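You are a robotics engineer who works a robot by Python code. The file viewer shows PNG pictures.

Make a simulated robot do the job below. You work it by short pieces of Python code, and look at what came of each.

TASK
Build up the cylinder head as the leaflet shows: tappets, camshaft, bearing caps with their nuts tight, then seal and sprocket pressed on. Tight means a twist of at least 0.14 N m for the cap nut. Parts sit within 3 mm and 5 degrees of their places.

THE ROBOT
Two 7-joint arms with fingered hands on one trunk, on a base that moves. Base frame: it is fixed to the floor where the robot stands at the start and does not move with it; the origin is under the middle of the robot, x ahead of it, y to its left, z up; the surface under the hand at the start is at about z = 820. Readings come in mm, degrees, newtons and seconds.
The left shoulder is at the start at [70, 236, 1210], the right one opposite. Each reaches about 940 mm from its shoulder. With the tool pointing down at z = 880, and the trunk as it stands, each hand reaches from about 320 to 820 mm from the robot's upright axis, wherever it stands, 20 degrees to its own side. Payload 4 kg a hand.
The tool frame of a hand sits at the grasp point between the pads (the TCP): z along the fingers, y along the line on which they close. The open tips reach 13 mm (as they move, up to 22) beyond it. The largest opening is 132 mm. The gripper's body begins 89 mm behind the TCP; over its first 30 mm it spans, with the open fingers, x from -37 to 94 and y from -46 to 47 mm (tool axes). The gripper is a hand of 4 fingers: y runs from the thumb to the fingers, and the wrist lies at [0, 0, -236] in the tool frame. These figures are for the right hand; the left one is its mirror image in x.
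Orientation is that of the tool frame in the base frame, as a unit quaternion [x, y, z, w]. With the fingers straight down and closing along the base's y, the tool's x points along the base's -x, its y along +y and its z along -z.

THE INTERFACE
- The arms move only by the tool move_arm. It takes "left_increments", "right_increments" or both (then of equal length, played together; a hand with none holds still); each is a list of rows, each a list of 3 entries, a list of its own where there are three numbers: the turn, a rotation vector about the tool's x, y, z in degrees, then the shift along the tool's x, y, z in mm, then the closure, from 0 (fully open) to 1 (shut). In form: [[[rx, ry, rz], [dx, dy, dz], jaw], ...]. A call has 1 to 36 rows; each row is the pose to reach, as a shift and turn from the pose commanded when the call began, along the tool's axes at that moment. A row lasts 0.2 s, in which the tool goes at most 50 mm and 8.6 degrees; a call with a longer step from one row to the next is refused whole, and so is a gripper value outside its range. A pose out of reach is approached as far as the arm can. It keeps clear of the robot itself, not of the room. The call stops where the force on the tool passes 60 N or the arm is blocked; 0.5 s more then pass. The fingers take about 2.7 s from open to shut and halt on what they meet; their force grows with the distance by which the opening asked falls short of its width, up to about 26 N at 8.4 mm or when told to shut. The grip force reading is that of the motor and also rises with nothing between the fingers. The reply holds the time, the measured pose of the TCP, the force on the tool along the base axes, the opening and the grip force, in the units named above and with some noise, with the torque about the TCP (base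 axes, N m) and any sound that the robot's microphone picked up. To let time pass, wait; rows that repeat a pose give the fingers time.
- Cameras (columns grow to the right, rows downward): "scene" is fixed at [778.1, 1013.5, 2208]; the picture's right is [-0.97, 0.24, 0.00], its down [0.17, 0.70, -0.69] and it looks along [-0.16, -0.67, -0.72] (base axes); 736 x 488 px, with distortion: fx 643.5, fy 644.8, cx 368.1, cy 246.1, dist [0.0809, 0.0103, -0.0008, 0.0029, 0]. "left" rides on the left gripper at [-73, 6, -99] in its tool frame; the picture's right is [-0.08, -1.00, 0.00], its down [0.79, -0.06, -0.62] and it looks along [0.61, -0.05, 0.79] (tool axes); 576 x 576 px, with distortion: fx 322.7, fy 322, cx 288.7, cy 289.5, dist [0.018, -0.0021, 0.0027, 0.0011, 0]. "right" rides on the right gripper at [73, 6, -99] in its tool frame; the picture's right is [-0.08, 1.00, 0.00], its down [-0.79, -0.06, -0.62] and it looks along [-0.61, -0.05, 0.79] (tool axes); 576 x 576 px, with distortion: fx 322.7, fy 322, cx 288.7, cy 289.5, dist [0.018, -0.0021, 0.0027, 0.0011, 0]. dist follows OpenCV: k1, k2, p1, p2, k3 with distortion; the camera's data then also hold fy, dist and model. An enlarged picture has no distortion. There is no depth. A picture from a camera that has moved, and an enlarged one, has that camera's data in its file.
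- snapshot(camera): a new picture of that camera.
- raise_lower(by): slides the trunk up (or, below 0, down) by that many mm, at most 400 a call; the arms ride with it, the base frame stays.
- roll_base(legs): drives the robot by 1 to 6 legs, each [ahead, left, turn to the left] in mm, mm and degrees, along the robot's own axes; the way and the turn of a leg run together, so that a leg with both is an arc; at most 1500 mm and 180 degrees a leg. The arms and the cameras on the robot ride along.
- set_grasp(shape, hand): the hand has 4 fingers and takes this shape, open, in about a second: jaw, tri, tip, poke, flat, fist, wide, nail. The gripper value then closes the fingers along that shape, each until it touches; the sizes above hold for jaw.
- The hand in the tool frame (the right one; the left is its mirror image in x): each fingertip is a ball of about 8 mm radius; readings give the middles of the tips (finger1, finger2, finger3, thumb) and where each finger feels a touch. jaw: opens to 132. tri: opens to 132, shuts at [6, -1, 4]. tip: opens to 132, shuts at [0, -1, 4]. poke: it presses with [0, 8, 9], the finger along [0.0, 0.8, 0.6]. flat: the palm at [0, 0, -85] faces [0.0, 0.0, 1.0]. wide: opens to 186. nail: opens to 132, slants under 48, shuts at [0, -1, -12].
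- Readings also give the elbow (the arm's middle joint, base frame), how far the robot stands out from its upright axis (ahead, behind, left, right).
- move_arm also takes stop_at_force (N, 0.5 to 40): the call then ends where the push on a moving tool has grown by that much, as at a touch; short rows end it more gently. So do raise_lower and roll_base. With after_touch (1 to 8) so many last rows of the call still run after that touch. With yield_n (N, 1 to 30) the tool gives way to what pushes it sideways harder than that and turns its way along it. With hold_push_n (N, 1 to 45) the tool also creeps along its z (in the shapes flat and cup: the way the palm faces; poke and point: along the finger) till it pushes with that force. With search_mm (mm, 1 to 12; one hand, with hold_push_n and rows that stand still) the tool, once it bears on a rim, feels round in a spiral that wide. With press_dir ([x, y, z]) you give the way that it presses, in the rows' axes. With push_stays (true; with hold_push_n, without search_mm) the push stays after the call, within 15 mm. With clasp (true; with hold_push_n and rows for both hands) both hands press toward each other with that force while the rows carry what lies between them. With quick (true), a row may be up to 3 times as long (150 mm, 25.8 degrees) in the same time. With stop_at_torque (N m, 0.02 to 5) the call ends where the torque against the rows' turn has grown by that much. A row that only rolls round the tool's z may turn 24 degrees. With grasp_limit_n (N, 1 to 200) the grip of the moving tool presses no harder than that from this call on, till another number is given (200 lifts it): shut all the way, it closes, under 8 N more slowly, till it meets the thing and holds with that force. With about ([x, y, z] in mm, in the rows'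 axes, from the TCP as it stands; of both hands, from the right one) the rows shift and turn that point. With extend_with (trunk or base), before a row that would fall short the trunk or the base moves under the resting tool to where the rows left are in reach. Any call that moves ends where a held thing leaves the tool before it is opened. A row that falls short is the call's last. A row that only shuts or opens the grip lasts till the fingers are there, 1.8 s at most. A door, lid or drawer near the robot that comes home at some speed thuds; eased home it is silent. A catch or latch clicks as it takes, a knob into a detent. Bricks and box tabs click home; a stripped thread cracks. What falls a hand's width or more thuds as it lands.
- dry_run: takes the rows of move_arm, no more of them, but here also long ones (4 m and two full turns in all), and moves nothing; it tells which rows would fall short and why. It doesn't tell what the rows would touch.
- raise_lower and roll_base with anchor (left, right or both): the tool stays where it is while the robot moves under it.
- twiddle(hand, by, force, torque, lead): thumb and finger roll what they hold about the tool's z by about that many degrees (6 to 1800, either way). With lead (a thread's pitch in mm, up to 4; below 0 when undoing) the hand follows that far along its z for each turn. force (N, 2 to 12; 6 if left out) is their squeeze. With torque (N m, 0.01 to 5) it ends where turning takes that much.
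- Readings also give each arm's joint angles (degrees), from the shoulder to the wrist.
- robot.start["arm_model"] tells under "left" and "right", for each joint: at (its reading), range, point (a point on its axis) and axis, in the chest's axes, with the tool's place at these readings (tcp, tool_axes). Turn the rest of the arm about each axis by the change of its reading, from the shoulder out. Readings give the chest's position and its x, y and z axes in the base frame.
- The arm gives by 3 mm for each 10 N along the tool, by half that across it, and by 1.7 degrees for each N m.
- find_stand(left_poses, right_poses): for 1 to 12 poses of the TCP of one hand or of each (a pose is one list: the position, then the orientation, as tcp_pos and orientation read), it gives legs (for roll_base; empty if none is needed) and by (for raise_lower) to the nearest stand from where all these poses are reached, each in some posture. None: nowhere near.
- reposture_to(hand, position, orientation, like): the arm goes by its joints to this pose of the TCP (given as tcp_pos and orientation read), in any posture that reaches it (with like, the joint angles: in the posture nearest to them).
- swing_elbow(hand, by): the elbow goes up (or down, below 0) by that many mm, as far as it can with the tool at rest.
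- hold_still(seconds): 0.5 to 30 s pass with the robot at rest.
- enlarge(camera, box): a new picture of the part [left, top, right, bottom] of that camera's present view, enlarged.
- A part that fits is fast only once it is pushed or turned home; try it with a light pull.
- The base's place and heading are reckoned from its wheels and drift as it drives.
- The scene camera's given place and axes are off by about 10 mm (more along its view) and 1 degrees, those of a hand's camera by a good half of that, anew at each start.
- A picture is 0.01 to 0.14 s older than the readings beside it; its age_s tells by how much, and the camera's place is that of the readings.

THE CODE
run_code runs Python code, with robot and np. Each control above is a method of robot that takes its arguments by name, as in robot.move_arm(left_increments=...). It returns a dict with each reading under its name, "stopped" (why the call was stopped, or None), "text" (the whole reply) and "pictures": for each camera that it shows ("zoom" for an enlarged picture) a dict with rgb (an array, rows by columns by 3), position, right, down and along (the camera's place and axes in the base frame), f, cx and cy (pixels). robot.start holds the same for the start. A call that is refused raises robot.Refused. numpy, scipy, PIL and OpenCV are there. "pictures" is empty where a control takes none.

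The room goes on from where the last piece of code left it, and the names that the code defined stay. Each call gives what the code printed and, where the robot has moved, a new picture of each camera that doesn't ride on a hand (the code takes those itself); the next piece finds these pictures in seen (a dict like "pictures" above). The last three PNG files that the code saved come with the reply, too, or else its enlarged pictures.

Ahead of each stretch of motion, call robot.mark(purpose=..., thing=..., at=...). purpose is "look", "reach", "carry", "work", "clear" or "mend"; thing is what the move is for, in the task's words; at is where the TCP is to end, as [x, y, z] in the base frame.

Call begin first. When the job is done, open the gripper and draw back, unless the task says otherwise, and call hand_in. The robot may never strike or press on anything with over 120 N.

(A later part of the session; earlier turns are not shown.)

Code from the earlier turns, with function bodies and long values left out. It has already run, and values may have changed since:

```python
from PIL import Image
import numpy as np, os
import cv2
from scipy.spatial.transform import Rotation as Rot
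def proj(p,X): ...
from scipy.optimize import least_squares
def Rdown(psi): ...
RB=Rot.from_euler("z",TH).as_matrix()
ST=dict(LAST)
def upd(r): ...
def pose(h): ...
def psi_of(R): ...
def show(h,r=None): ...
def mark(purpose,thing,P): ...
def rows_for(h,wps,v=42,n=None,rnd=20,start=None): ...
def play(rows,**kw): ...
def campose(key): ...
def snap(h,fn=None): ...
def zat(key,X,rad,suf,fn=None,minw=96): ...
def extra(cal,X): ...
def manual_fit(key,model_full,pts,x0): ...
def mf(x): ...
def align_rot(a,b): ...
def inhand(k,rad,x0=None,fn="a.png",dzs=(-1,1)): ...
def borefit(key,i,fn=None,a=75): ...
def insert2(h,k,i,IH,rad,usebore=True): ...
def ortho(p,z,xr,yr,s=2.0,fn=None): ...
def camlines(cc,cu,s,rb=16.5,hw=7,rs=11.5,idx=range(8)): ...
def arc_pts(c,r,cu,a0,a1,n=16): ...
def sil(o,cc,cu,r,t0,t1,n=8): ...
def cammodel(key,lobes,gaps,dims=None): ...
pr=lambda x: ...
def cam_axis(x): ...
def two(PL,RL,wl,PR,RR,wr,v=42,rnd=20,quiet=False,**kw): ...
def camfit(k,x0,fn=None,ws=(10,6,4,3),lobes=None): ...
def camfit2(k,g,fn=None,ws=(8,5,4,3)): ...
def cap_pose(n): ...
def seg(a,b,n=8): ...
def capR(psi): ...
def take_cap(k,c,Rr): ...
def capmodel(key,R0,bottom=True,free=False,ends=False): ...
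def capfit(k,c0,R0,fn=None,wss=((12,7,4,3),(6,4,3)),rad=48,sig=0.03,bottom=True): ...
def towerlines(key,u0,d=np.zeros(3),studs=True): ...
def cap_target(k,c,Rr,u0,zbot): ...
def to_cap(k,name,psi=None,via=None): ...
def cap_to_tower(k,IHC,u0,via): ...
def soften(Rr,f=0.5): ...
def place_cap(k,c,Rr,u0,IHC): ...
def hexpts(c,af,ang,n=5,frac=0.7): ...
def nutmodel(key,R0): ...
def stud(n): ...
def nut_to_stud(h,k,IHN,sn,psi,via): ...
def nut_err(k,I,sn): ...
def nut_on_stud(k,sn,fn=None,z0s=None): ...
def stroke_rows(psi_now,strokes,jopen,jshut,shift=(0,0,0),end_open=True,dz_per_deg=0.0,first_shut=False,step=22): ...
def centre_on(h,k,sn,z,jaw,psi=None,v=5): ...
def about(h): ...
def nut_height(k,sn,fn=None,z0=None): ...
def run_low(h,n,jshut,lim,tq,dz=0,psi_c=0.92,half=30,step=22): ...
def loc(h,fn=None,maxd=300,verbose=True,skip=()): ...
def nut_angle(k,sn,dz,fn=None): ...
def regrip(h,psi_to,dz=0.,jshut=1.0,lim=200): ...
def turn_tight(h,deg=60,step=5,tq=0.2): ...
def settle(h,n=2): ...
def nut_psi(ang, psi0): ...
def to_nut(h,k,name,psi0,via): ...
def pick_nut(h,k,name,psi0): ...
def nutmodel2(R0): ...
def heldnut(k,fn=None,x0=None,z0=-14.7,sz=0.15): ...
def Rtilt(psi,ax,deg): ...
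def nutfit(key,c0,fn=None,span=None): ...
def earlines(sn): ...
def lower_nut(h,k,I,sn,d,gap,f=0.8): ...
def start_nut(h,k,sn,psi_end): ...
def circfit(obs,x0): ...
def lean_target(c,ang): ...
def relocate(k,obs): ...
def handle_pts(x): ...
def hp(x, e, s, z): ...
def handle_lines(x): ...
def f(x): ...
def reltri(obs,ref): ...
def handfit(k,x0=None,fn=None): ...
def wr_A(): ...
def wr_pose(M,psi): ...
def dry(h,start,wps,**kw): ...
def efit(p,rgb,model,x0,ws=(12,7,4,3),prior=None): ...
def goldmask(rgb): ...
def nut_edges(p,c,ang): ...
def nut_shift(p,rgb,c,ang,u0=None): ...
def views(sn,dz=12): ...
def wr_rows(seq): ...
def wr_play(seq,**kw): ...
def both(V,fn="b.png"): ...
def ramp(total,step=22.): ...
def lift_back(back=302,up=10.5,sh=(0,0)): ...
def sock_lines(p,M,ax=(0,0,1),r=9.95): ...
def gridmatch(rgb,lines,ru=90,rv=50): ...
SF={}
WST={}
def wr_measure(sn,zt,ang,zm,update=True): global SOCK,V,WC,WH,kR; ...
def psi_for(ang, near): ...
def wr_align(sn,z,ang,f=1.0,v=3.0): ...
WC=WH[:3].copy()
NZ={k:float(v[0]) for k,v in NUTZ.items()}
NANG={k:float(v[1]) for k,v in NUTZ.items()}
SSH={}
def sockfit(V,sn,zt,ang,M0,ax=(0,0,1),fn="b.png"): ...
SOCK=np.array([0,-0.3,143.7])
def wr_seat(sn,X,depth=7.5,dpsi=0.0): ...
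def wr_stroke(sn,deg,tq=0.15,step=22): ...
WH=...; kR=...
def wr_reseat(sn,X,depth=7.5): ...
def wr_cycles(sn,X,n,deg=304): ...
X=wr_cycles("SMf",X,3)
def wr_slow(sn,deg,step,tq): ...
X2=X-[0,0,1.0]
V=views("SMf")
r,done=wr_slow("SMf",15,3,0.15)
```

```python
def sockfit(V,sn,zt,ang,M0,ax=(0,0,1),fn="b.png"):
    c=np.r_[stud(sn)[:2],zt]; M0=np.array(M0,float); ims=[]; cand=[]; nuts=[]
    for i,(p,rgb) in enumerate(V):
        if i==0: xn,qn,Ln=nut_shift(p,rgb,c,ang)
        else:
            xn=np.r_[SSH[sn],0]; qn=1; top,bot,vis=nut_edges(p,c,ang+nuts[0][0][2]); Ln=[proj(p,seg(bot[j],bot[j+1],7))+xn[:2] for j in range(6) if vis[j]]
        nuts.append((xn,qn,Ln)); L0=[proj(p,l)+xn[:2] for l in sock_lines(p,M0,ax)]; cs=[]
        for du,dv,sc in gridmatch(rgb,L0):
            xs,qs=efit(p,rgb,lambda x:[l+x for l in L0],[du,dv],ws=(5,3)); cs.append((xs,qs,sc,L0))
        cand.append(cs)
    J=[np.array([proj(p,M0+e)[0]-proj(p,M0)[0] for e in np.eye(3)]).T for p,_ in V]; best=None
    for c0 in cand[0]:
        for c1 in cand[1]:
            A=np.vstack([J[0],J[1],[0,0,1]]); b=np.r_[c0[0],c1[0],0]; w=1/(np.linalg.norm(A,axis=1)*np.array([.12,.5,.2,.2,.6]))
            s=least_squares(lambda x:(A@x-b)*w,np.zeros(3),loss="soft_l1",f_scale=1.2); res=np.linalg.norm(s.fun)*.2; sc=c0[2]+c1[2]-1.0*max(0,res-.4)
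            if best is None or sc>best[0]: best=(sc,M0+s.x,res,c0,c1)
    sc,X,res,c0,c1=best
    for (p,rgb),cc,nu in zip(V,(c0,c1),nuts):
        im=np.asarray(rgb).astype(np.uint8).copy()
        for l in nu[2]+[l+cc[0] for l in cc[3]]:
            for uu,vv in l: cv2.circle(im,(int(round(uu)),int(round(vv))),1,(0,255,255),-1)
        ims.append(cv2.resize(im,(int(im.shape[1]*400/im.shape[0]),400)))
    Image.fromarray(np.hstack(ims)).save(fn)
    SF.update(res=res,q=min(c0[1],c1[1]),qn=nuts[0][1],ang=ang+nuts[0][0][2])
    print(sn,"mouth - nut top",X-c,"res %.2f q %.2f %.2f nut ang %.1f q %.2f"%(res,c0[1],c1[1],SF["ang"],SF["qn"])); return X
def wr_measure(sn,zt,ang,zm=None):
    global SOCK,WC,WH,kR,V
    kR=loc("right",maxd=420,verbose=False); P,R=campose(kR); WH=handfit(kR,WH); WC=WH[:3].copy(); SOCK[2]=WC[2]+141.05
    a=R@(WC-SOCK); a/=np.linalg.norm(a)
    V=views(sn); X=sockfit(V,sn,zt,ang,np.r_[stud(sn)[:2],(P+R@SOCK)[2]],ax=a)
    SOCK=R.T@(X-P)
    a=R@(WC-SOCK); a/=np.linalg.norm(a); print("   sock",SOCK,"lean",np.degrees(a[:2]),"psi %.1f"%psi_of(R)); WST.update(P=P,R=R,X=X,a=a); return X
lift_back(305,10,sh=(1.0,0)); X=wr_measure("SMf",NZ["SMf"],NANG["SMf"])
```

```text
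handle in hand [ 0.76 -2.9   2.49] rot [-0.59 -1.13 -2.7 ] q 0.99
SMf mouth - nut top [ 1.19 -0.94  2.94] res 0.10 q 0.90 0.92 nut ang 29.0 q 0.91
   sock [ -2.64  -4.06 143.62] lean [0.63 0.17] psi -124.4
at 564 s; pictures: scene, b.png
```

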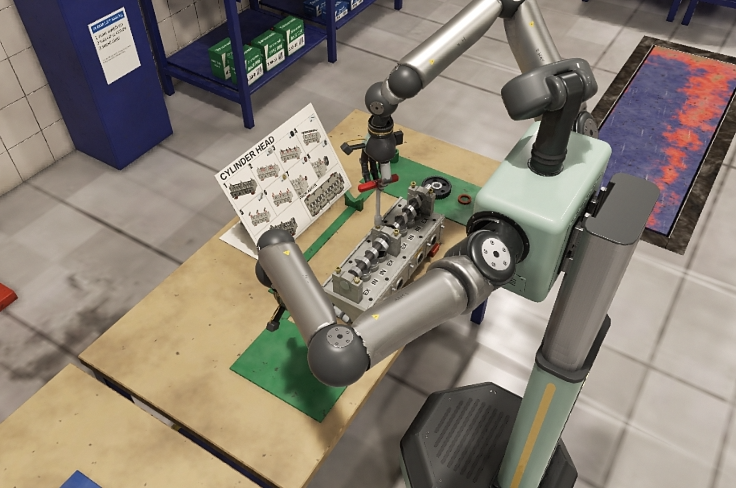

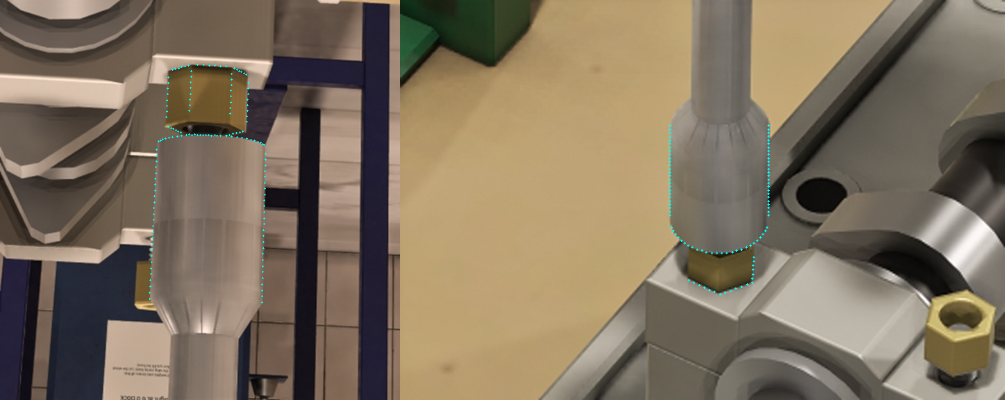

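```python
if wr_reseat("SMf",X,7.0):
    r,done=wr_slow("SMf",140,4,0.10)
V=views("SMf"); both(V); print(NZ["SMf"])
```

```text
seat t 565.8 z 1143.6 F [ 0.07  0.07 -1.9 ] 
   slow t 568.2 turned 27.1 psi -150.6 F [ 0.7   0.58 -0.8 ] T [ 0.03 -0.04  0.01] tips [10.9, 12.0, 12.3, -17.1] J7 -106.8 stopped in row 8 (right hand): the torque grew by the amount asked; the commanded pose is now the measured one
1005.8397690707742
at 568 s; pictures: scene, b.png
```

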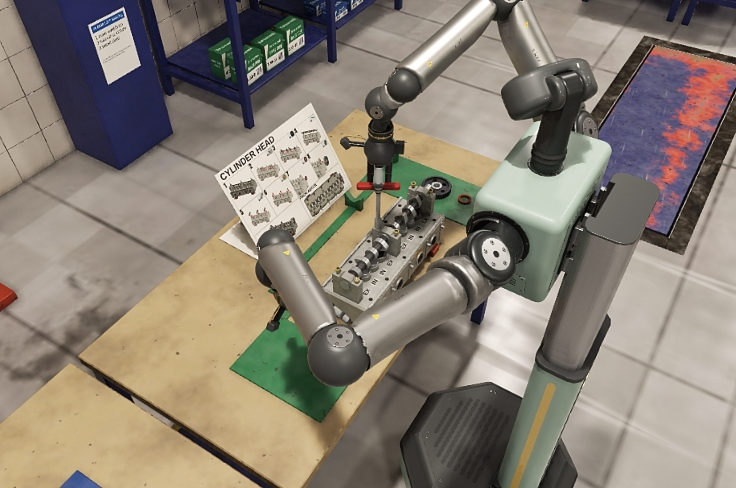

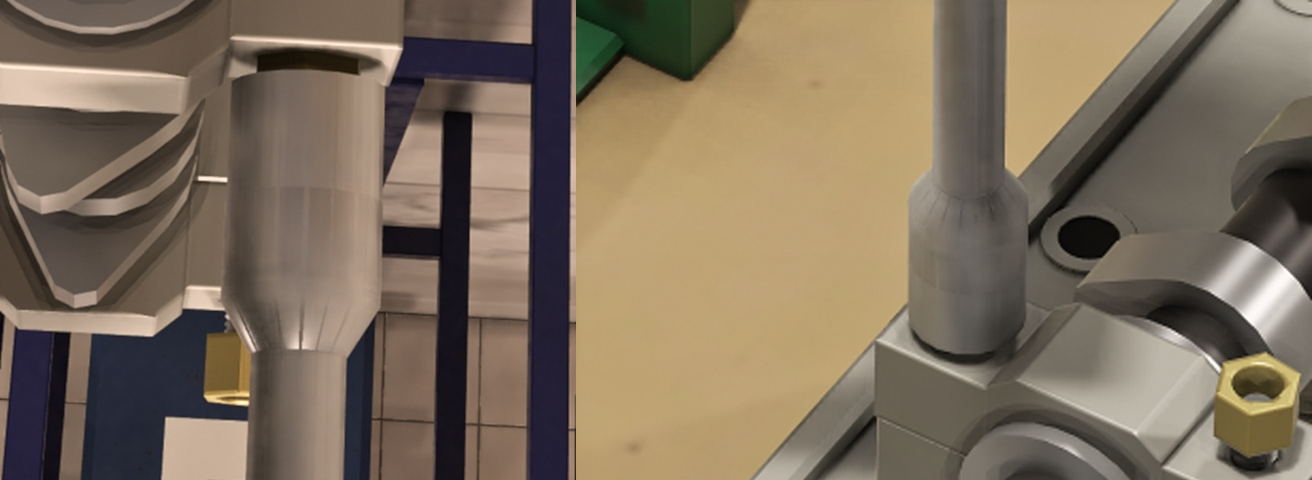

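```python
def tz(): return (RB.T@np.array(ST["right_ft_torque"]))[2]
def wr_inc(deg,tq,step=2,hold=2):
    n=int(np.ceil(deg/step)); p0=psi_of(pose("right")[1])
    r=wr_play([(d,[0,0,0]) for d in np.linspace(0,deg,n+1)[1:]]+[(deg,[0,0,0])]*hold,stop_at_torque=tq); done=(p0-psi_of(pose("right")[1])+20)%360-20
    print("   inc t %.1f turned %.1f Tz %.2f tips"%(ST["time"],done,tz()),[t[1] for t in ST["right_fingertips"]],r["stopped"] or "")
    for ln in r["text"].split("\n"):
        if any(w in ln for w in("sound","hear","crack","click","mean")): print("   >>",ln)
    return r,done
for i in range(4):
    r,done=wr_inc(6,0.25)
    if r["stopped"] or tz()>0.2: break
kR=snap("right"); WH=handfit(kR,WH)
```

```text
inc t 569.3 turned 5.8 Tz 0.15 tips [10.0, 12.0, 13.9, -18.0] 
   >> left_mean force: [-0.12, 0.0, 0.26]
   >> right_mean force: [0.05, -0.27, -1.61]
   inc t 570.4 turned 6.1 Tz 0.15 tips [10.0, 12.0, 13.9, -18.0] 
   >> left_mean force: [-0.59, 0.22, 0.06]
   >> right_mean force: [-0.46, 0.32, -0.54]
   inc t 571.5 turned 6.3 Tz 0.23 tips [10.0, 12.0, 13.9, -18.0] 
   >> left_mean force: [0.26, -0.07, -0.06]
   >> right_mean force: [-0.64, 0.11, -1.28]
handle in hand [ 0.68 -3.01  2.52] rot [-0.32 -0.95 -5.07] q 0.94
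at 572 s; pictures: scene, 1510_zoom.png
```

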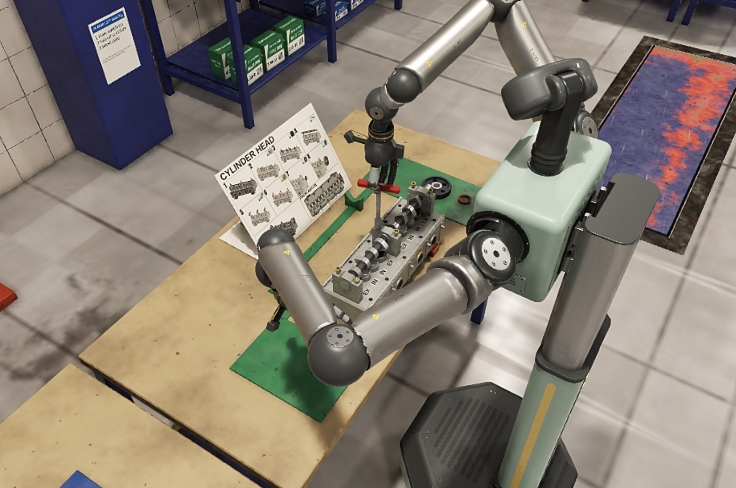

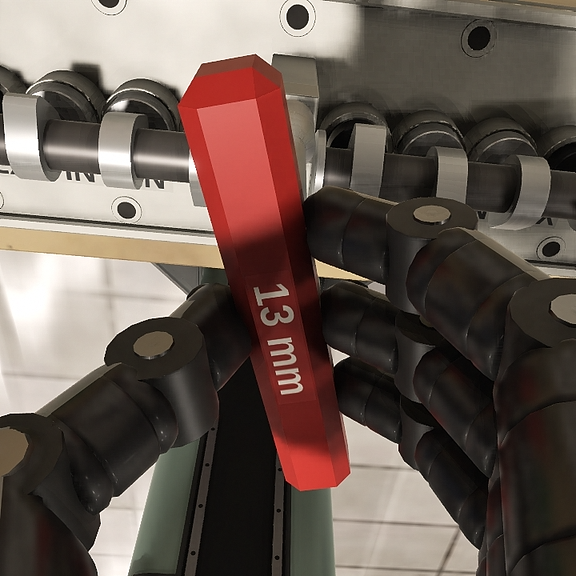

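```python
s=[robot.snapshot(camera="left") for _ in range(3)]; print([k for k in s[0]][:40]); print([x.get("right_ft_torque") for x in s],[x.get("time") for x in s])
```

```text
['stopped', 'text', 'taken', 'pictures']
[None, None, None] [None, None, None]
at 572 s; pictures: none, as the robot has not moved
```

```python
def tz_avg(n=3):
    v=[]
    for i in range(n): r=upd(robot.hold_still(seconds=0.5)); v.append(tz())
    print("   Tz",np.round(v,2),"mean %.3f"%np.mean(v)); return np.mean(v),r
m,r=tz_avg(3); print([l for l in r["text"].split("\n") if "right" in l and ("torque" in l or "force" in l)])
```

```text
Tz [0.23 0.23 0.23] mean 0.230
['right_contact_force: [-0.7, 0.5, -1.3]', 'right_mean force: [-0.5, -0.02, -0.87]', 'right_ft_torque: [0.02, 0.01, 0.23]', 'right_grip_force: 26.9']
at 573 s; pictures: scene
```

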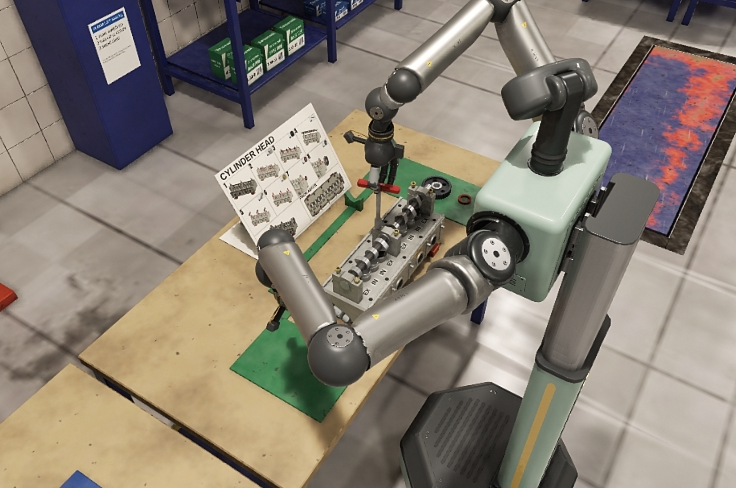

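```python
TIGHT={"SMf":0.23}; NANG.update(SMn=21.5,SLf=2.7,SLn=50.3,SRn=22.0,SRf=10.0)
def wr_transfer(sn,psi_near,relax=3.5,zc=1024,via=()):
    """leave the present nut and hang the socket 3.5 mm over the next"""
    global kR
    kR=loc("right",maxd=420,verbose=False); P,R=campose(kR); M0=P+R@SOCK; a,A=wr_A()
    ps=psi_for(NANG[sn],psi_near); T,Rt=wr_pose(np.r_[stud(sn)[:2],NZ[sn]+4.0],ps); mark("carry","T-wrench",T)
    R1=Rot.from_euler("z",relax,degrees=True).as_matrix()@R; p0=psi_of(R)+relax; p0+=360*np.round((PSI[0]-p0)/360)
    S=lambda z,R_,xy: np.r_[xy,z]-R_@SOCK
    wps=[(S(M0[2]+.5,R1,M0[:2]),R1,1),(S(M0[2]+13,R1,M0[:2]),R1,1)]
    for f in (.04,.35,.65,.96):
        xy=M0[:2]+(stud(sn)[:2]-M0[:2])*f; Rr=wr_pose((0,0,0),p0+(ps-p0)*f)[1]; wps.append((S(zc+(3 if .1<f<.9 else 0),Rr,xy),Rr,1))
    wps.append((T,Rt,1)); rows=rows_for("right",wps,30,rnd=5,start=(P,R)); rows=[[(-a*relax).tolist(),[0,0,0],1.0]]+rows[1:]
    return rows,ps
WH[5]=np.radians(-3.0); PSI=[191.]
rows,ps=wr_transfer("SMn",235); print(ps,len(rows)); print(np.round([r[0]+r[1] for r in rows],1))
```

```text
228.7 11
[[  0.1   0.   -3.5   0.    0.    0. ]
 [  0.    0.   -3.5   0.3  -0.   -7.9]
 [ -0.    0.8  -6.4  -6.1  -1.  -25. ]
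 [  0.1   0.9 -11.2 -13.5  -2.4 -26.5]
 [  0.1   0.9 -16.  -21.   -3.8 -27.7]
 [  0.2   0.9 -20.7 -28.5  -5.3 -27.8]
 [  0.3   1.  -25.5 -35.9  -6.7 -27.9]
 [  0.4   1.  -30.3 -43.4  -8.2 -26.6]
 [  0.5   1.  -33.9 -49.   -9.4 -25.7]
 [  0.5   1.  -36.3 -52.8 -10.1 -23.6]
 [  0.5   1.  -37.5 -54.7 -10.6 -17.4]]
at 573 s; pictures: 1528_zoom.png, 1529_zoom.png, 1530_zoom.png
```

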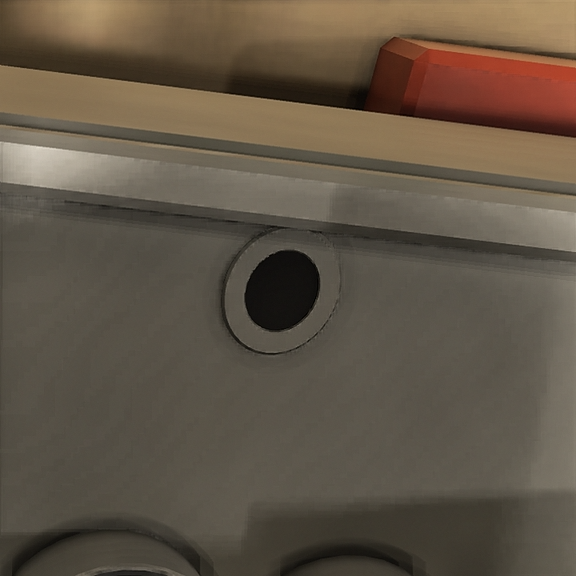

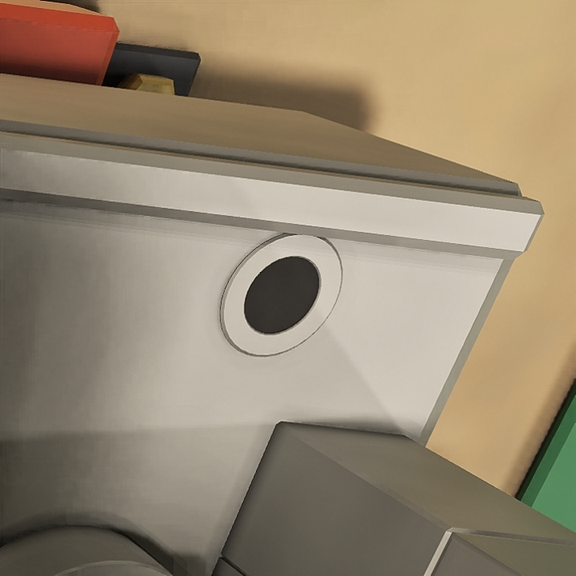

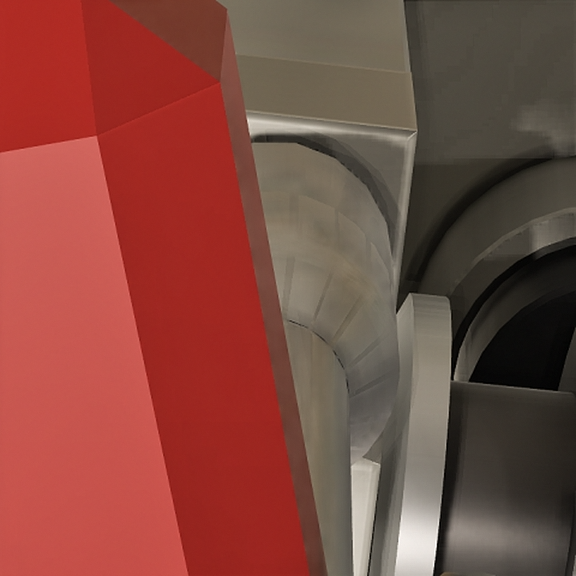

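```python
def wr_transfer(sn,psi_near,psi_now,relax=3.5,zc=1023):
    global kR
    kR=loc("right",maxd=420,verbose=False); P,R=campose(kR); M0=P+R@SOCK; a,A=wr_A()
    ps=psi_for(NANG[sn],psi_near); M1=np.r_[stud(sn)[:2],NZ[sn]+4.0]; T,Rt=wr_pose(M1,ps); mark("carry","T-wrench",T)
    p0=psi_of(R)+relax; p0+=360*np.round((psi_now-p0)/360); D=np.linalg.norm((M1-M0)[:2])
    row=lambda M,R_:[np.degrees(Rot.from_matrix(R.T@R_).as_rotvec()).tolist(),(R.T@(M-M0)).tolist(),1.0]
    R1=R@Rot.from_rotvec(-a*np.radians(relax)).as_matrix()
    rows=[row(M0,R1),row(M0+[0,0,5],R1),row(M0+[0,0,13],R1)]
    n=int(np.ceil(max(D/34,abs(ps-p0)/7.6,3)))+2; w=np.ones(n); w[[0,-1]]=.35; w[[1,-2]]=.8; fs=np.cumsum(w)/w.sum()
    for i,f in enumerate(fs):
        z=zc if 0<i<n-1 else (zc-3 if i==0 else max(zc-3,M1[2]+3)); rows.append(row(np.r_[(M0+(M1-M0)*f)[:2],z],wr_pose((0,0,0),p0+(ps-p0)*f)[1]))
    rows.append(row(M1,Rt))
    r=play({"right":rows},about=[float(v) for v in SOCK])
    if r["stopped"] or "short" in r["text"]: show("right",r)
    mark("work","cap nut",T-[0,0,17]); print("transfer t %.1f J"%ST["time"],ST["right_joint angles"]); return r
r=wr_transfer("SMn",235,191); X=wr_measure("SMn",NZ["SMn"],NANG["SMn"])
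kk=zat(snap("left"),stud("SMf"),22,"w","a.png",minw=56)
```

```text
transfer t 575.5 J [147.9, 11.8, -119.1, 121.2, -46.3, 39.3, -117.2]
handle in hand [ 0.81 -3.13  2.57] rot [-0.67 -1.77 -2.91] q 0.98
SMn mouth - nut top [-0.59 -1.02  3.41] res 0.27 q 0.96 0.97 nut ang 21.4 q 0.82
   sock [ -4.64  -4.27 144.23] lean [0.66 0.76] psi -131.2
at 576 s; pictures: scene, b.png, a.png
```

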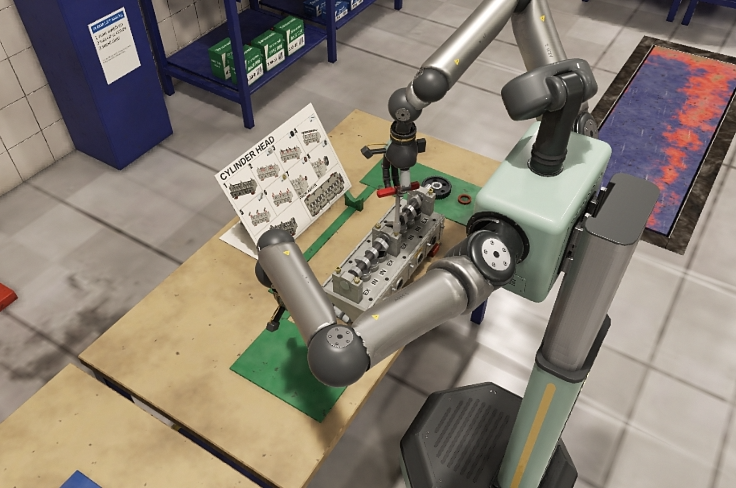

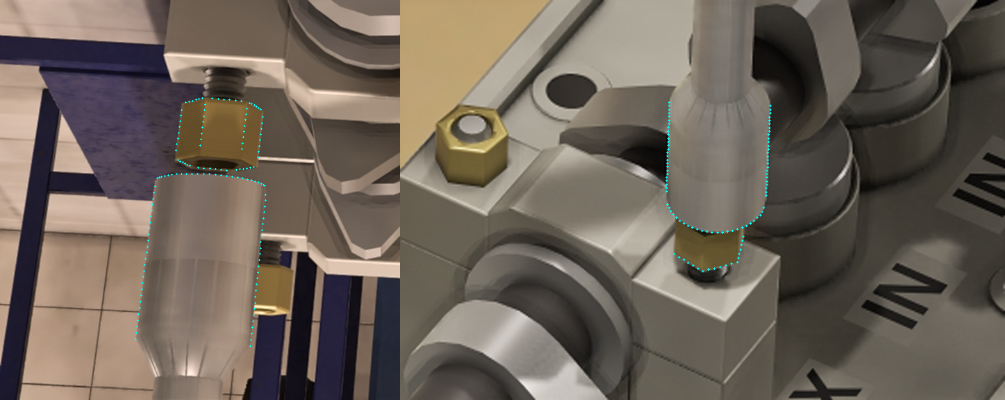

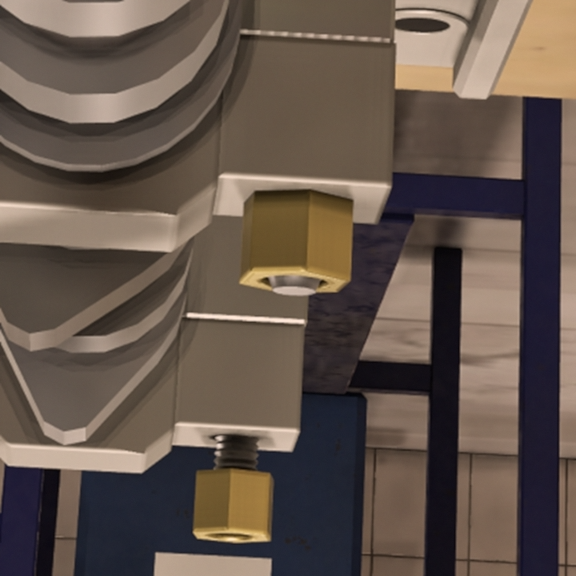

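```python
STEP=[22.]
def ramp_play(f,**kw):
    for st in (22.,17.,13.,8.2):
        try: r=wr_play(f(st),**kw); STEP[0]=st; return r
        except robot.Refused as e: last=e
    raise last
def sounds(r):
    for ln in r["text"].split("\n"):
        if any(w in ln for w in("sound","hear","crack","click","short")): print("   >>",ln)
def wr_stroke(sn,deg,tq=0.12,step=None,lash=5):
    p0=psi_of(pose("right")[1])
    r=ramp_play(lambda st:[(d,[0,0,-1.25*d/360]) for d in ramp(deg,min(st,step or 99))],stop_at_torque=tq); done=(p0-psi_of(pose("right")[1])+15)%360-15
    print("   stroke t %.1f turned %.1f step %d F"%(ST["time"],done,min(STEP[0],step or 99)),RB.T@np.array(ST["right_contact_force"]),"Tz %.2f J7"%tz(),ST["right_joint angles"][6],(r["stopped"] or "")[:60]); sounds(r)
    eff=max(0,done-lash); NZ[sn]-=1.25*eff/360; NANG[sn]=(NANG[sn]-eff)%60; TURN[sn]=TURN.get(sn,0)+eff; return r,done
def lift_back(back=305,up=10,sh=(0,0)):
    s=np.array([sh[0],sh[1],0.])
    def f(st):
        rp=ramp(-back,st); return [(0,[0,0,up*.45]),(0,[0,0,up*.9]),(0,[0,0,up])]+[(d,np.array([0,0,up])+s*d/rp[-1]) for d in rp]
    r=ramp_play(f); sounds(r); return r
TURN={}; TOT={"SMn":1822,"SRn":1825,"SRf":1832,"SLf":1743}
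def wr_run(sn,X,nmax=8,jend=152):
    """fast strokes until about 70 deg before tight"""
    for i in range(nmax):
        if not wr_reseat(sn,X,7.2): return "reseat",X
        room=(jend-ST["right_joint angles"][6])*1.045; rem=TOT[sn]-TURN.get(sn,0)
        if rem-60<room:
            if rem>150:
                r,done=wr_stroke(sn,rem-130)
                if r["stopped"]: return "torque",X
            return "near",X
        r,done=wr_stroke(sn,min(room,318))
        if r["stopped"]: return "torque",X
        rem=TOT[sn]-TURN[sn]; lift_back(305 if rem>60 else 245,9.7,sh=(0.5,0)); X=wr_measure(sn,NZ[sn],NANG[sn])
    return "more",X
st,X=wr_run("SMn",X,3); print(st,TURN,NZ["SMn"])
```

```text
seat t 577.0 z 1149.4 F [-1.35  0.48 -1.4 ] 
   stroke t 580.3 turned 280.8 step 22 F [ 0.43 -0.14 -1.4 ] Tz 0.05 J7 156.6 
handle in hand [ 0.62 -3.32  2.96] rot [-0.53 -1.81 -2.87] q 0.98
SMn mouth - nut top [0.93 0.61 2.4 ] res 0.15 q 0.96 0.97 nut ang 44.3 q 0.90
   sock [ -4.27  -3.9  143.97] lean [0.19 0.65] psi -107.4
   seat t 585.9 z 1148.3 F [-0.15  0.56 -1.2 ] 
   stroke t 589.3 turned 304.1 step 22 F [ 0.08 -0.92 -0.6 ] Tz -0.03 J7 156.7 
handle in hand [ 0.64 -3.23  3.03] rot [-0.21 -1.97 -3.06] q 0.98
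SMn mouth - nut top [-0.39 -0.43  2.27] res 0.21 q 0.96 0.99 nut ang 44.5 q 0.90
   sock [ -4.73  -4.37 144.13] lean [0.7  0.67] psi -107.4
   seat t 594.7 z 1147.8 F [ 0.08 -0.35 -2.5 ] 
   stroke t 598.2 turned 304.1 step 22 F [ 0.08 -0.78 -1.4 ] Tz 0.00 J7 156.8 
handle in hand [ 0.63 -3.22  3.12] rot [-0.04 -2.32 -2.91] q 0.98
SMn mouth - nut top [ 0.2  -1.08  1.92] res 0.25 q 0.97 1.00 nut ang 43.8 q 0.88
   sock [ -5.29  -5.   144.07] lean [0.86 0.89] psi -107.7
more {'SMn': np.float64(874.0568433468487)} 1009.2803311950477
at 602 s; pictures: scene, b.png
```

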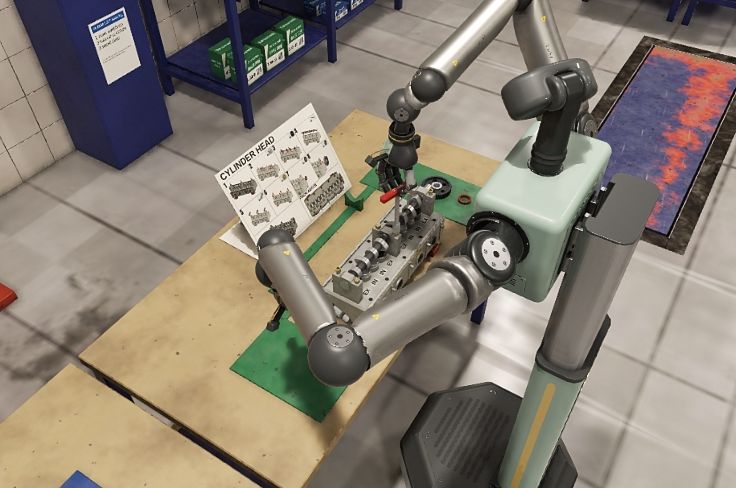

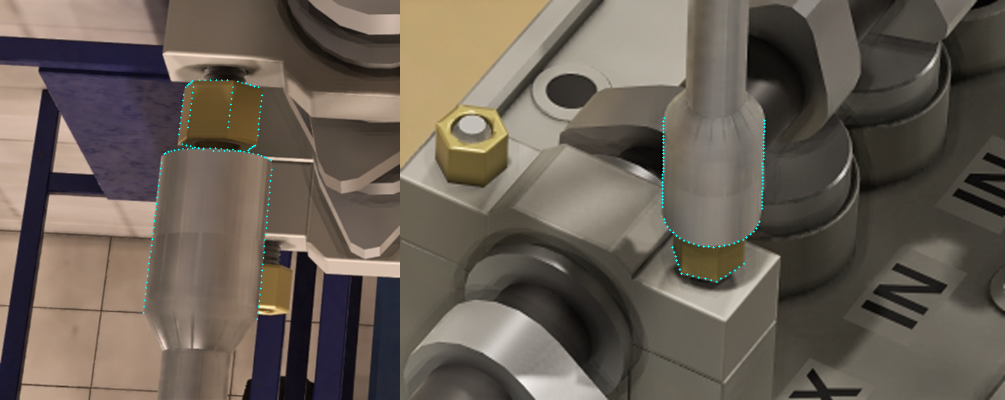

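```python
def wr_rows(seq):
    a,_=wr_A(); P,R=pose("right"); rows=[]
    for e in seq:
        d,s=e[0],e[1]; rv=a*d
        if len(e)>2 and np.linalg.norm(e[2])>0: rv=np.degrees((Rot.from_rotvec(R.T@e[2])*Rot.from_rotvec(np.radians(rv))).as_rotvec())
        rows.append([rv.tolist(),(R.T@np.array(s,float)).tolist(),1.0])
    return rows
def lift_back(back=305,up=10,sh=(0,0)):
    s=np.array([sh[0],sh[1],0.]); c=np.cross(WST["a"],[0,0,1.]); c=c*0.8 if np.degrees(np.linalg.norm(c))>0.4 else c*0
    def f(st):
        rp=ramp(-back,st); return [(0,[0,0,up*.45],c*.3),(0,[0,0,up*.9],c*.8),(0,[0,0,up],c)]+[(d,np.array([0,0,up])+s*d/rp[-1],c) for d in rp]
    r=ramp_play(f); sounds(r); return r
NOM=np.array([-1.5,-3.0]); LASTS=[np.zeros(3)]
def wr_stroke(sn,deg,tq=0.12,step=None,lash=5):
    p0=psi_of(pose("right")[1]); ds=0.25*(NOM-SOCK[:2]); ds*=min(1,1.0/max(1e-6,np.linalg.norm(ds))); s=-Rdown(p0-deg)@np.r_[ds,0]*(deg>200); LASTS[0]=s
    r=ramp_play(lambda st:[(d,s*d/deg+[0,0,-1.25*d/360]) for d in ramp(deg,min(st,step or 99))],stop_at_torque=tq); done=(p0-psi_of(pose("right")[1])+15)%360-15
    print("   stroke t %.1f turned %.1f step %d F"%(ST["time"],done,min(STEP[0],step or 99)),RB.T@np.array(ST["right_contact_force"]),"Tz %.2f J7"%tz(),ST["right_joint angles"][6],(r["stopped"] or "")[:60]); sounds(r)
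    eff=max(0,done-lash); NZ[sn]-=1.25*eff/360; NANG[sn]=(NANG[sn]-eff)%60; TURN[sn]=TURN.get(sn,0)+eff; return r,done
def wr_reseat(sn,X,depth=7.5):
    for attempt in range(3):
        if SF["qn"]>0.6 and abs((SF["ang"]-NANG[sn]+30)%60-30)<14: NANG[sn]=SF["ang"]%60
        e=X[:2]-stud(sn)[:2]
        if SF["res"]>1.0 or SF["q"]<0.45: print("   unsure fit"); return False
        if np.degrees(np.linalg.norm(WST["a"][:2]))>1.7 or np.linalg.norm(e)>2.8:
            wr_align(sn,NZ[sn]+2.2,NANG[sn]); X=wr_measure(sn,NZ[sn],NANG[sn]); continue
        ps=psi_of(WST["R"]); r=wr_seat(sn,X,depth,psi_for(NANG[sn],ps)-ps); return not r["stopped"]
    return False
def wr_run(sn,X,nmax=8,jend=152):
    for i in range(nmax):
        if not wr_reseat(sn,X,7.2): return "reseat",X
        room=(jend-ST["right_joint angles"][6])*1.045; rem=TOT[sn]-TURN.get(sn,0)
        if rem+15<room:
            if rem>150:
                r,done=wr_stroke(sn,rem-120)
                if r["stopped"]: return "torque",X
            return "near",X
        r,done=wr_stroke(sn,min(room,318),step=None if rem-room>70 else 15)
        if r["stopped"]: return "torque",X
        rem=TOT[sn]-TURN[sn]; lift_back(305 if rem>100 else 245,9.7,sh=np.array([0.4,0])-0.6*LASTS[0][:2]); X=wr_measure(sn,NZ[sn],NANG[sn])
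    return "more",X
st,X=wr_run("SMn",X); print(st,TURN,NZ["SMn"])
```

```text
seat t 603.7 z 1148.3 F [ 0.15 -0.56 -1.2 ] 
   stroke t 607.2 turned 303.9 step 22 F [ 0.21  0.07 -1.8 ] Tz -0.02 J7 156.5 
handle in hand [ 0.63 -3.11  3.13] rot [ 0.2  -2.62 -2.81] q 1.00
SMn mouth - nut top [-0.62  0.23  3.78] res 0.17 q 0.87 1.00 nut ang 44.2 q 0.87
   sock [ -5.88  -5.75 144.43] lean [ 0.4  -0.08] psi -107.4
   seat t 612.7 z 1143.7 F [ 0.07  0.35 -2.6 ] 
   stroke t 616.1 turned 303.3 step 22 F [ 1.2   0.09 -1.6 ] Tz -0.01 J7 155.7 
handle in hand [ 0.62 -3.04  3.24] rot [ 0.73 -3.23 -2.55] q 0.99
SMn mouth - nut top [-1.76 -1.89  1.8 ] res 0.39 q 0.87 0.96 nut ang 44.4 q 0.79
   sock [ -7.33  -6.94 144.4 ] lean [0.92 0.73] psi -106.8
   seat t 622.0 z 1144.6 F [ 0.13  0.57 -1.6 ] 
   stroke t 626.8 turned 303.6 step 15 F [ 0.08 -0.49 -0.8 ] Tz -0.02 J7 155.0 
handle in hand [ 0.83 -3.05  2.85] rot [ 0.57 -2.69 -3.02] q 1.00
SMn mouth - nut top [ 1.11 -1.19  2.06] res 0.15 q 1.00 0.91 nut ang 45.8 q 0.87
   sock [ -6.73  -6.79 144.2 ] lean [ 0.16 -0.07] psi -166.5
   seat t 632.0 z 1143.9 F [ 0.27  0.57 -1.6 ] 
near {'SMn': np.float64(1769.8379810897122)} 1006.1699800223295
at 632 s; pictures: scene, b.png
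```

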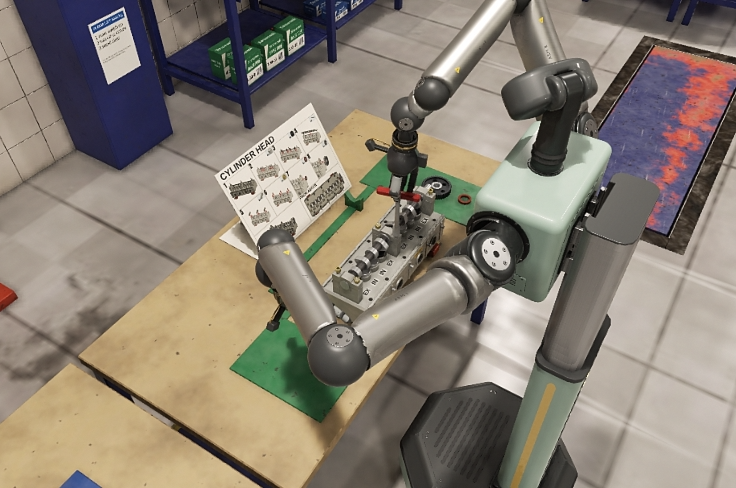

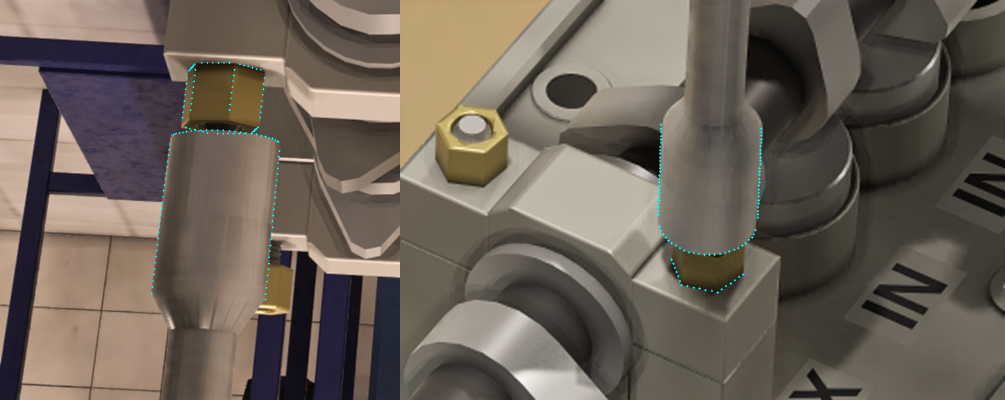

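```python
def wr_tighten(sn,maxdeg=160,target=0.2):
    room=(158-ST["right_joint angles"][6]); r,done=wr_slow(sn,min(maxdeg,room),6,0.10); TURN[sn]=TURN.get(sn,0)+done
    if not r["stopped"]: return False
    if ST["right_joint angles"][6]>148: return False
    for i in range(7):
        d=10 if i==0 else (6 if tz()<0.16 else 4)
        r,done=wr_inc(d,0.3,step=2.5,hold=1); TURN[sn]+=done; NANG[sn]=(NANG[sn]-done)%60; NZ[sn]-=done*1.25/360
        if r["stopped"]: print("guard stop"); return False
        if tz()>=target:
            t1=tz(); upd(robot.hold_still(seconds=0.5)); m=(t1+tz())/2; print("   held Tz %.2f"%tz())
            if m>=target: TIGHT[sn]=round(m,3); return True
    return False
def wr_inc(deg,tq,step=2,hold=2):
    n=int(np.ceil(deg/step)); p0=psi_of(pose("right")[1])
    r=wr_play([(d,[0,0,0]) for d in np.linspace(0,deg,n+1)[1:]]+[(deg,[0,0,0])]*hold,stop_at_torque=tq); done=(p0-psi_of(pose("right")[1])+20)%360-20
    print("   inc t %.1f turned %.1f Tz %.2f tips"%(ST["time"],done,tz()),[t[1] for t in ST["right_fingertips"]],r["stopped"] or ""); sounds(r); return r,done
print(wr_tighten("SMn"),TURN,TIGHT,NZ["SMn"]); V=views("SMn"); both(V)
```

```text
slow t 634.0 turned 35.2 psi 157.8 F [-0.85  0.27 -0.8 ] T [0.01 0.01 0.05] tips [9.9, 12.0, 12.9, -17.9] J7 -45.2 stopped in row 7 (right hand): the torque grew by the amount asked; the commanded pose is now the measured one
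   inc t 635.4 turned 9.5 Tz 0.21 tips [9.9, 12.0, 14.2, -17.9] 
   held Tz 0.23
True {'SMn': np.float64(1814.5640127812455)} {'SMf': 0.23, 'SMn': np.float64(0.22)} 1006.0146813011784
at 636 s; pictures: scene, b.png
```

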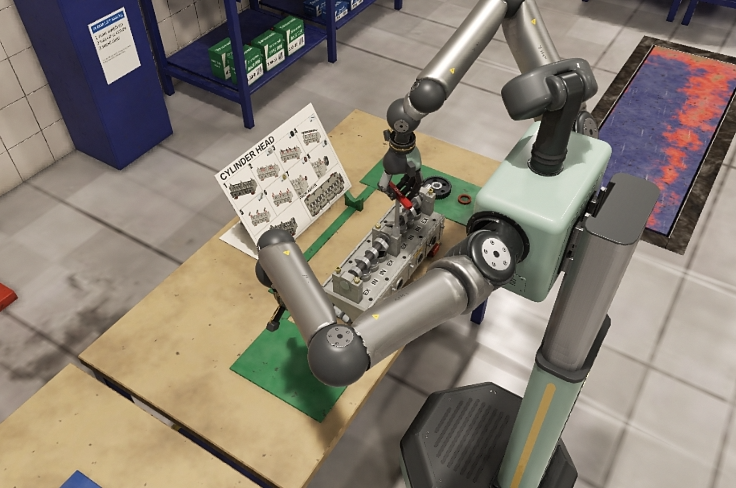

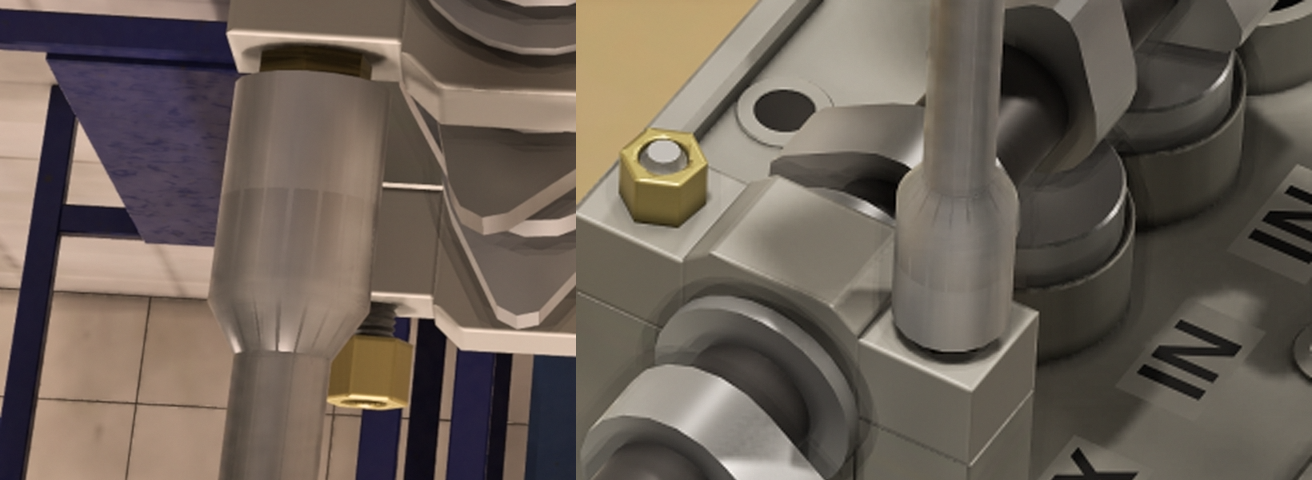

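```python
P,R=pose("right"); rows=[]
for sn,z,pss in (("SLn",1023,(170,)),("SLn",999,(170,100,30)),("SLf",1016,(120,200,250)),("SLf",1000,(250,180,110,40,-30,-55))):
    for ps in pss:
        T,Rt=wr_pose(np.r_[stud(sn)[:2],z],ps); rows.append([np.degrees(Rot.from_matrix(R.T@Rt).as_rotvec()).tolist(),(R.T@(T-P)).tolist(),1.0])
try: print(robot.dry_run(right_increments=rows)["text"])
except robot.Refused as e: print(e); print(robot.dry_run(right_increments=rows[:8])["text"])
```

```text
right hand would fall short: row 1, 5, 6, 7, 8, 9, 10, 11, 12, 13 (row 1: the arm would meet the robot's body; short by 12.0 mm and 1.0 degrees; another posture of the arm reaches the last pose; with extend_with the robot looks for a place from which the rows are in reach)
right fingertips at the last pose, as now bent (base frame): [[603.0, -26.0, 1139.0], [600.0, -49.0, 1139.0], [598.0, -72.0, 1137.0], [571.0, -43.0, 1139.0]]
at 636 s; pictures: scene
```

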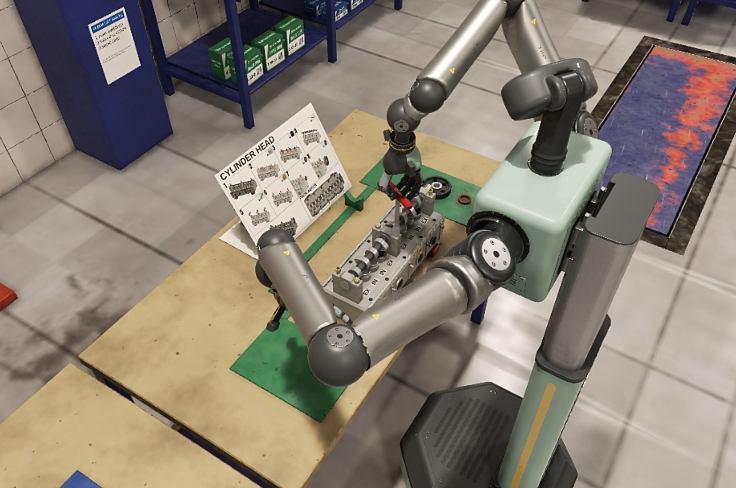

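```python
def P7(T,Rt): return (RB@T).tolist()+Rot.from_matrix(RB@Rt).as_quat().tolist()
ps_=[P7(*wr_pose(np.r_[stud(sn)[:2],z],ps)) for sn,z,ps in (("SLn",1023,170),("SLn",999,100),("SLf",1023,250),("SLf",1000,250),("SLf",1000,100),("SLf",1000,-50))]
r=robot.find_stand(right_poses=ps_); print(r["text"])
# same relative geometry as a higher trunk or a side step, tested from here
for dz,dy in ((150,0),(0,40),(0,80),(0,120),(100,60)):
    rows=[]
    for sn,z,pss in (("SLn",1023,(170,)),("SLn",1010,(170,100)),("SLf",1020,(200,250)),("SLf",1000,(250,180,110,40,-30,-55))):
        for ps in pss:
            T,Rt=wr_pose(np.r_[stud(sn)[:2],z]-[0,dy,dz],ps); rows.append([np.degrees(Rot.from_matrix(R.T@Rt).as_rotvec()).tolist(),(R.T@(T-P)).tolist(),1.0])
    print(dz,dy,robot.dry_run(right_increments=rows)["text"][:200])
```

```text
legs: [[75.0, 0.0, 0.0]]
by: 0.0
150 0 right hand would fall short: row 11 (row 11: the arm would meet the robot's body; short by 0.0 mm and 22.0 degrees; another posture of the arm reaches the last pose; with extend_with the robot looks f
0 40 right hand would fall short: row 11 (row 11: the arm would meet the robot's body; short by 0.0 mm and 11.0 degrees; another posture of the arm reaches the last pose; with extend_with the robot looks f
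0 80 every row is in reach
right fingertips at the last pose, as now bent (base frame): [[545.0, -82.0, 1140.0], [542.0, -104.0, 1140.0], [540.0, -127.0, 1138.0], [513.0, -99.0, 1139.0]]
0 120 every row is in reach
right fingertips at the last pose, as now bent (base frame): [[516.0, -109.0, 1140.0], [513.0, -132.0, 1140.0], [511.0, -155.0, 1138.0], [484.0, -126.0, 1139.0]]
100 60 right hand would fall short: row 11 (row 11: the arm would meet the robot's body; short by 0.0 mm and 13.0 degrees; another posture of the arm reaches the last pose; with extend_with the robot looks f
at 636 s; pictures: scene
```

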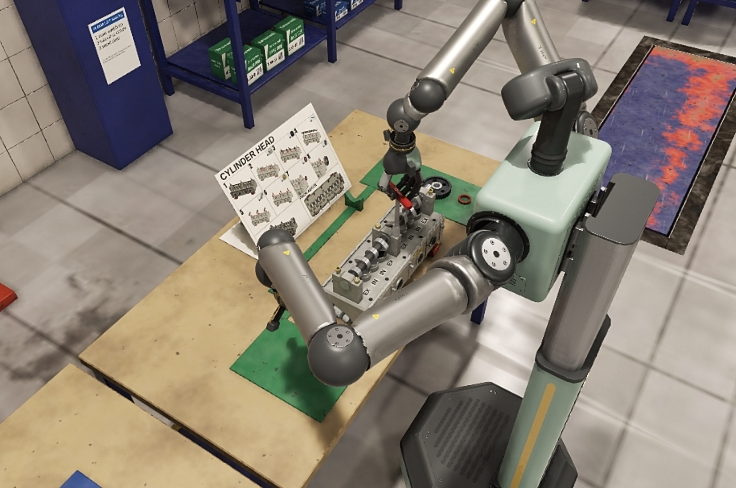

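```python
mark("carry","T-wrench",np.r_[stud("SLn")[:2],1155])
r=wr_play([(-3.5,[0,0,0]),(-3.5,[0,0,5]),(-3.5,[0,0,14]),(-1,[0,4,25]),(2,[0,14,30])])
r=upd(robot.roll_base(legs=[[0,130,0]])); print([l for l in r["text"].split("\n") if l.startswith(("robot x","stopped","time","chest"))],r["stopped"]); show("right")
kR=loc("right","r.png",maxd=420); kL=snap("left","l.png")
```

```text
['time: 639.5', 'robot x, y, heading: [235.1, 237.6, -45.2]', 'chest position: [241.5, 238.5, 1298.9]', 'chest axes: [[0.7055, -0.7087, -0.0028], [0.7087, 0.7055, -0.0024], [0.0037, -0.0003, 1.0]]'] None
right t 639.5 P [ 381.45  344.38 1175.4 ] psi 146.0 z [0.03, -0.053, -0.998] F [-0.01  0.85 -1.3 ] T [ 0.03 -0.01  0.  ] gap 12.9 grip 25.8 stopped: None
   tips [[22.2, 9.9, 5.1], [0.1, 12.0, 4.8], [-23.3, 12.8, 4.8], [0.1, -17.9, 3.4]] q [146.3, 7.9, -113.6, 117.0, -54.1, 42.6, -35.4]
R79 marks ['N1', 'N2', 'F0', 'F1'] corr [ 0.52 -2.92 -0.22] sdz 0.59 res 0.58 TCP(head) [ 145.35  -30.12 1174.8 ] psi 146.0 z [0.028, -0.056, -0.998]
at 639 s; pictures: scene, r.png, l.png
```

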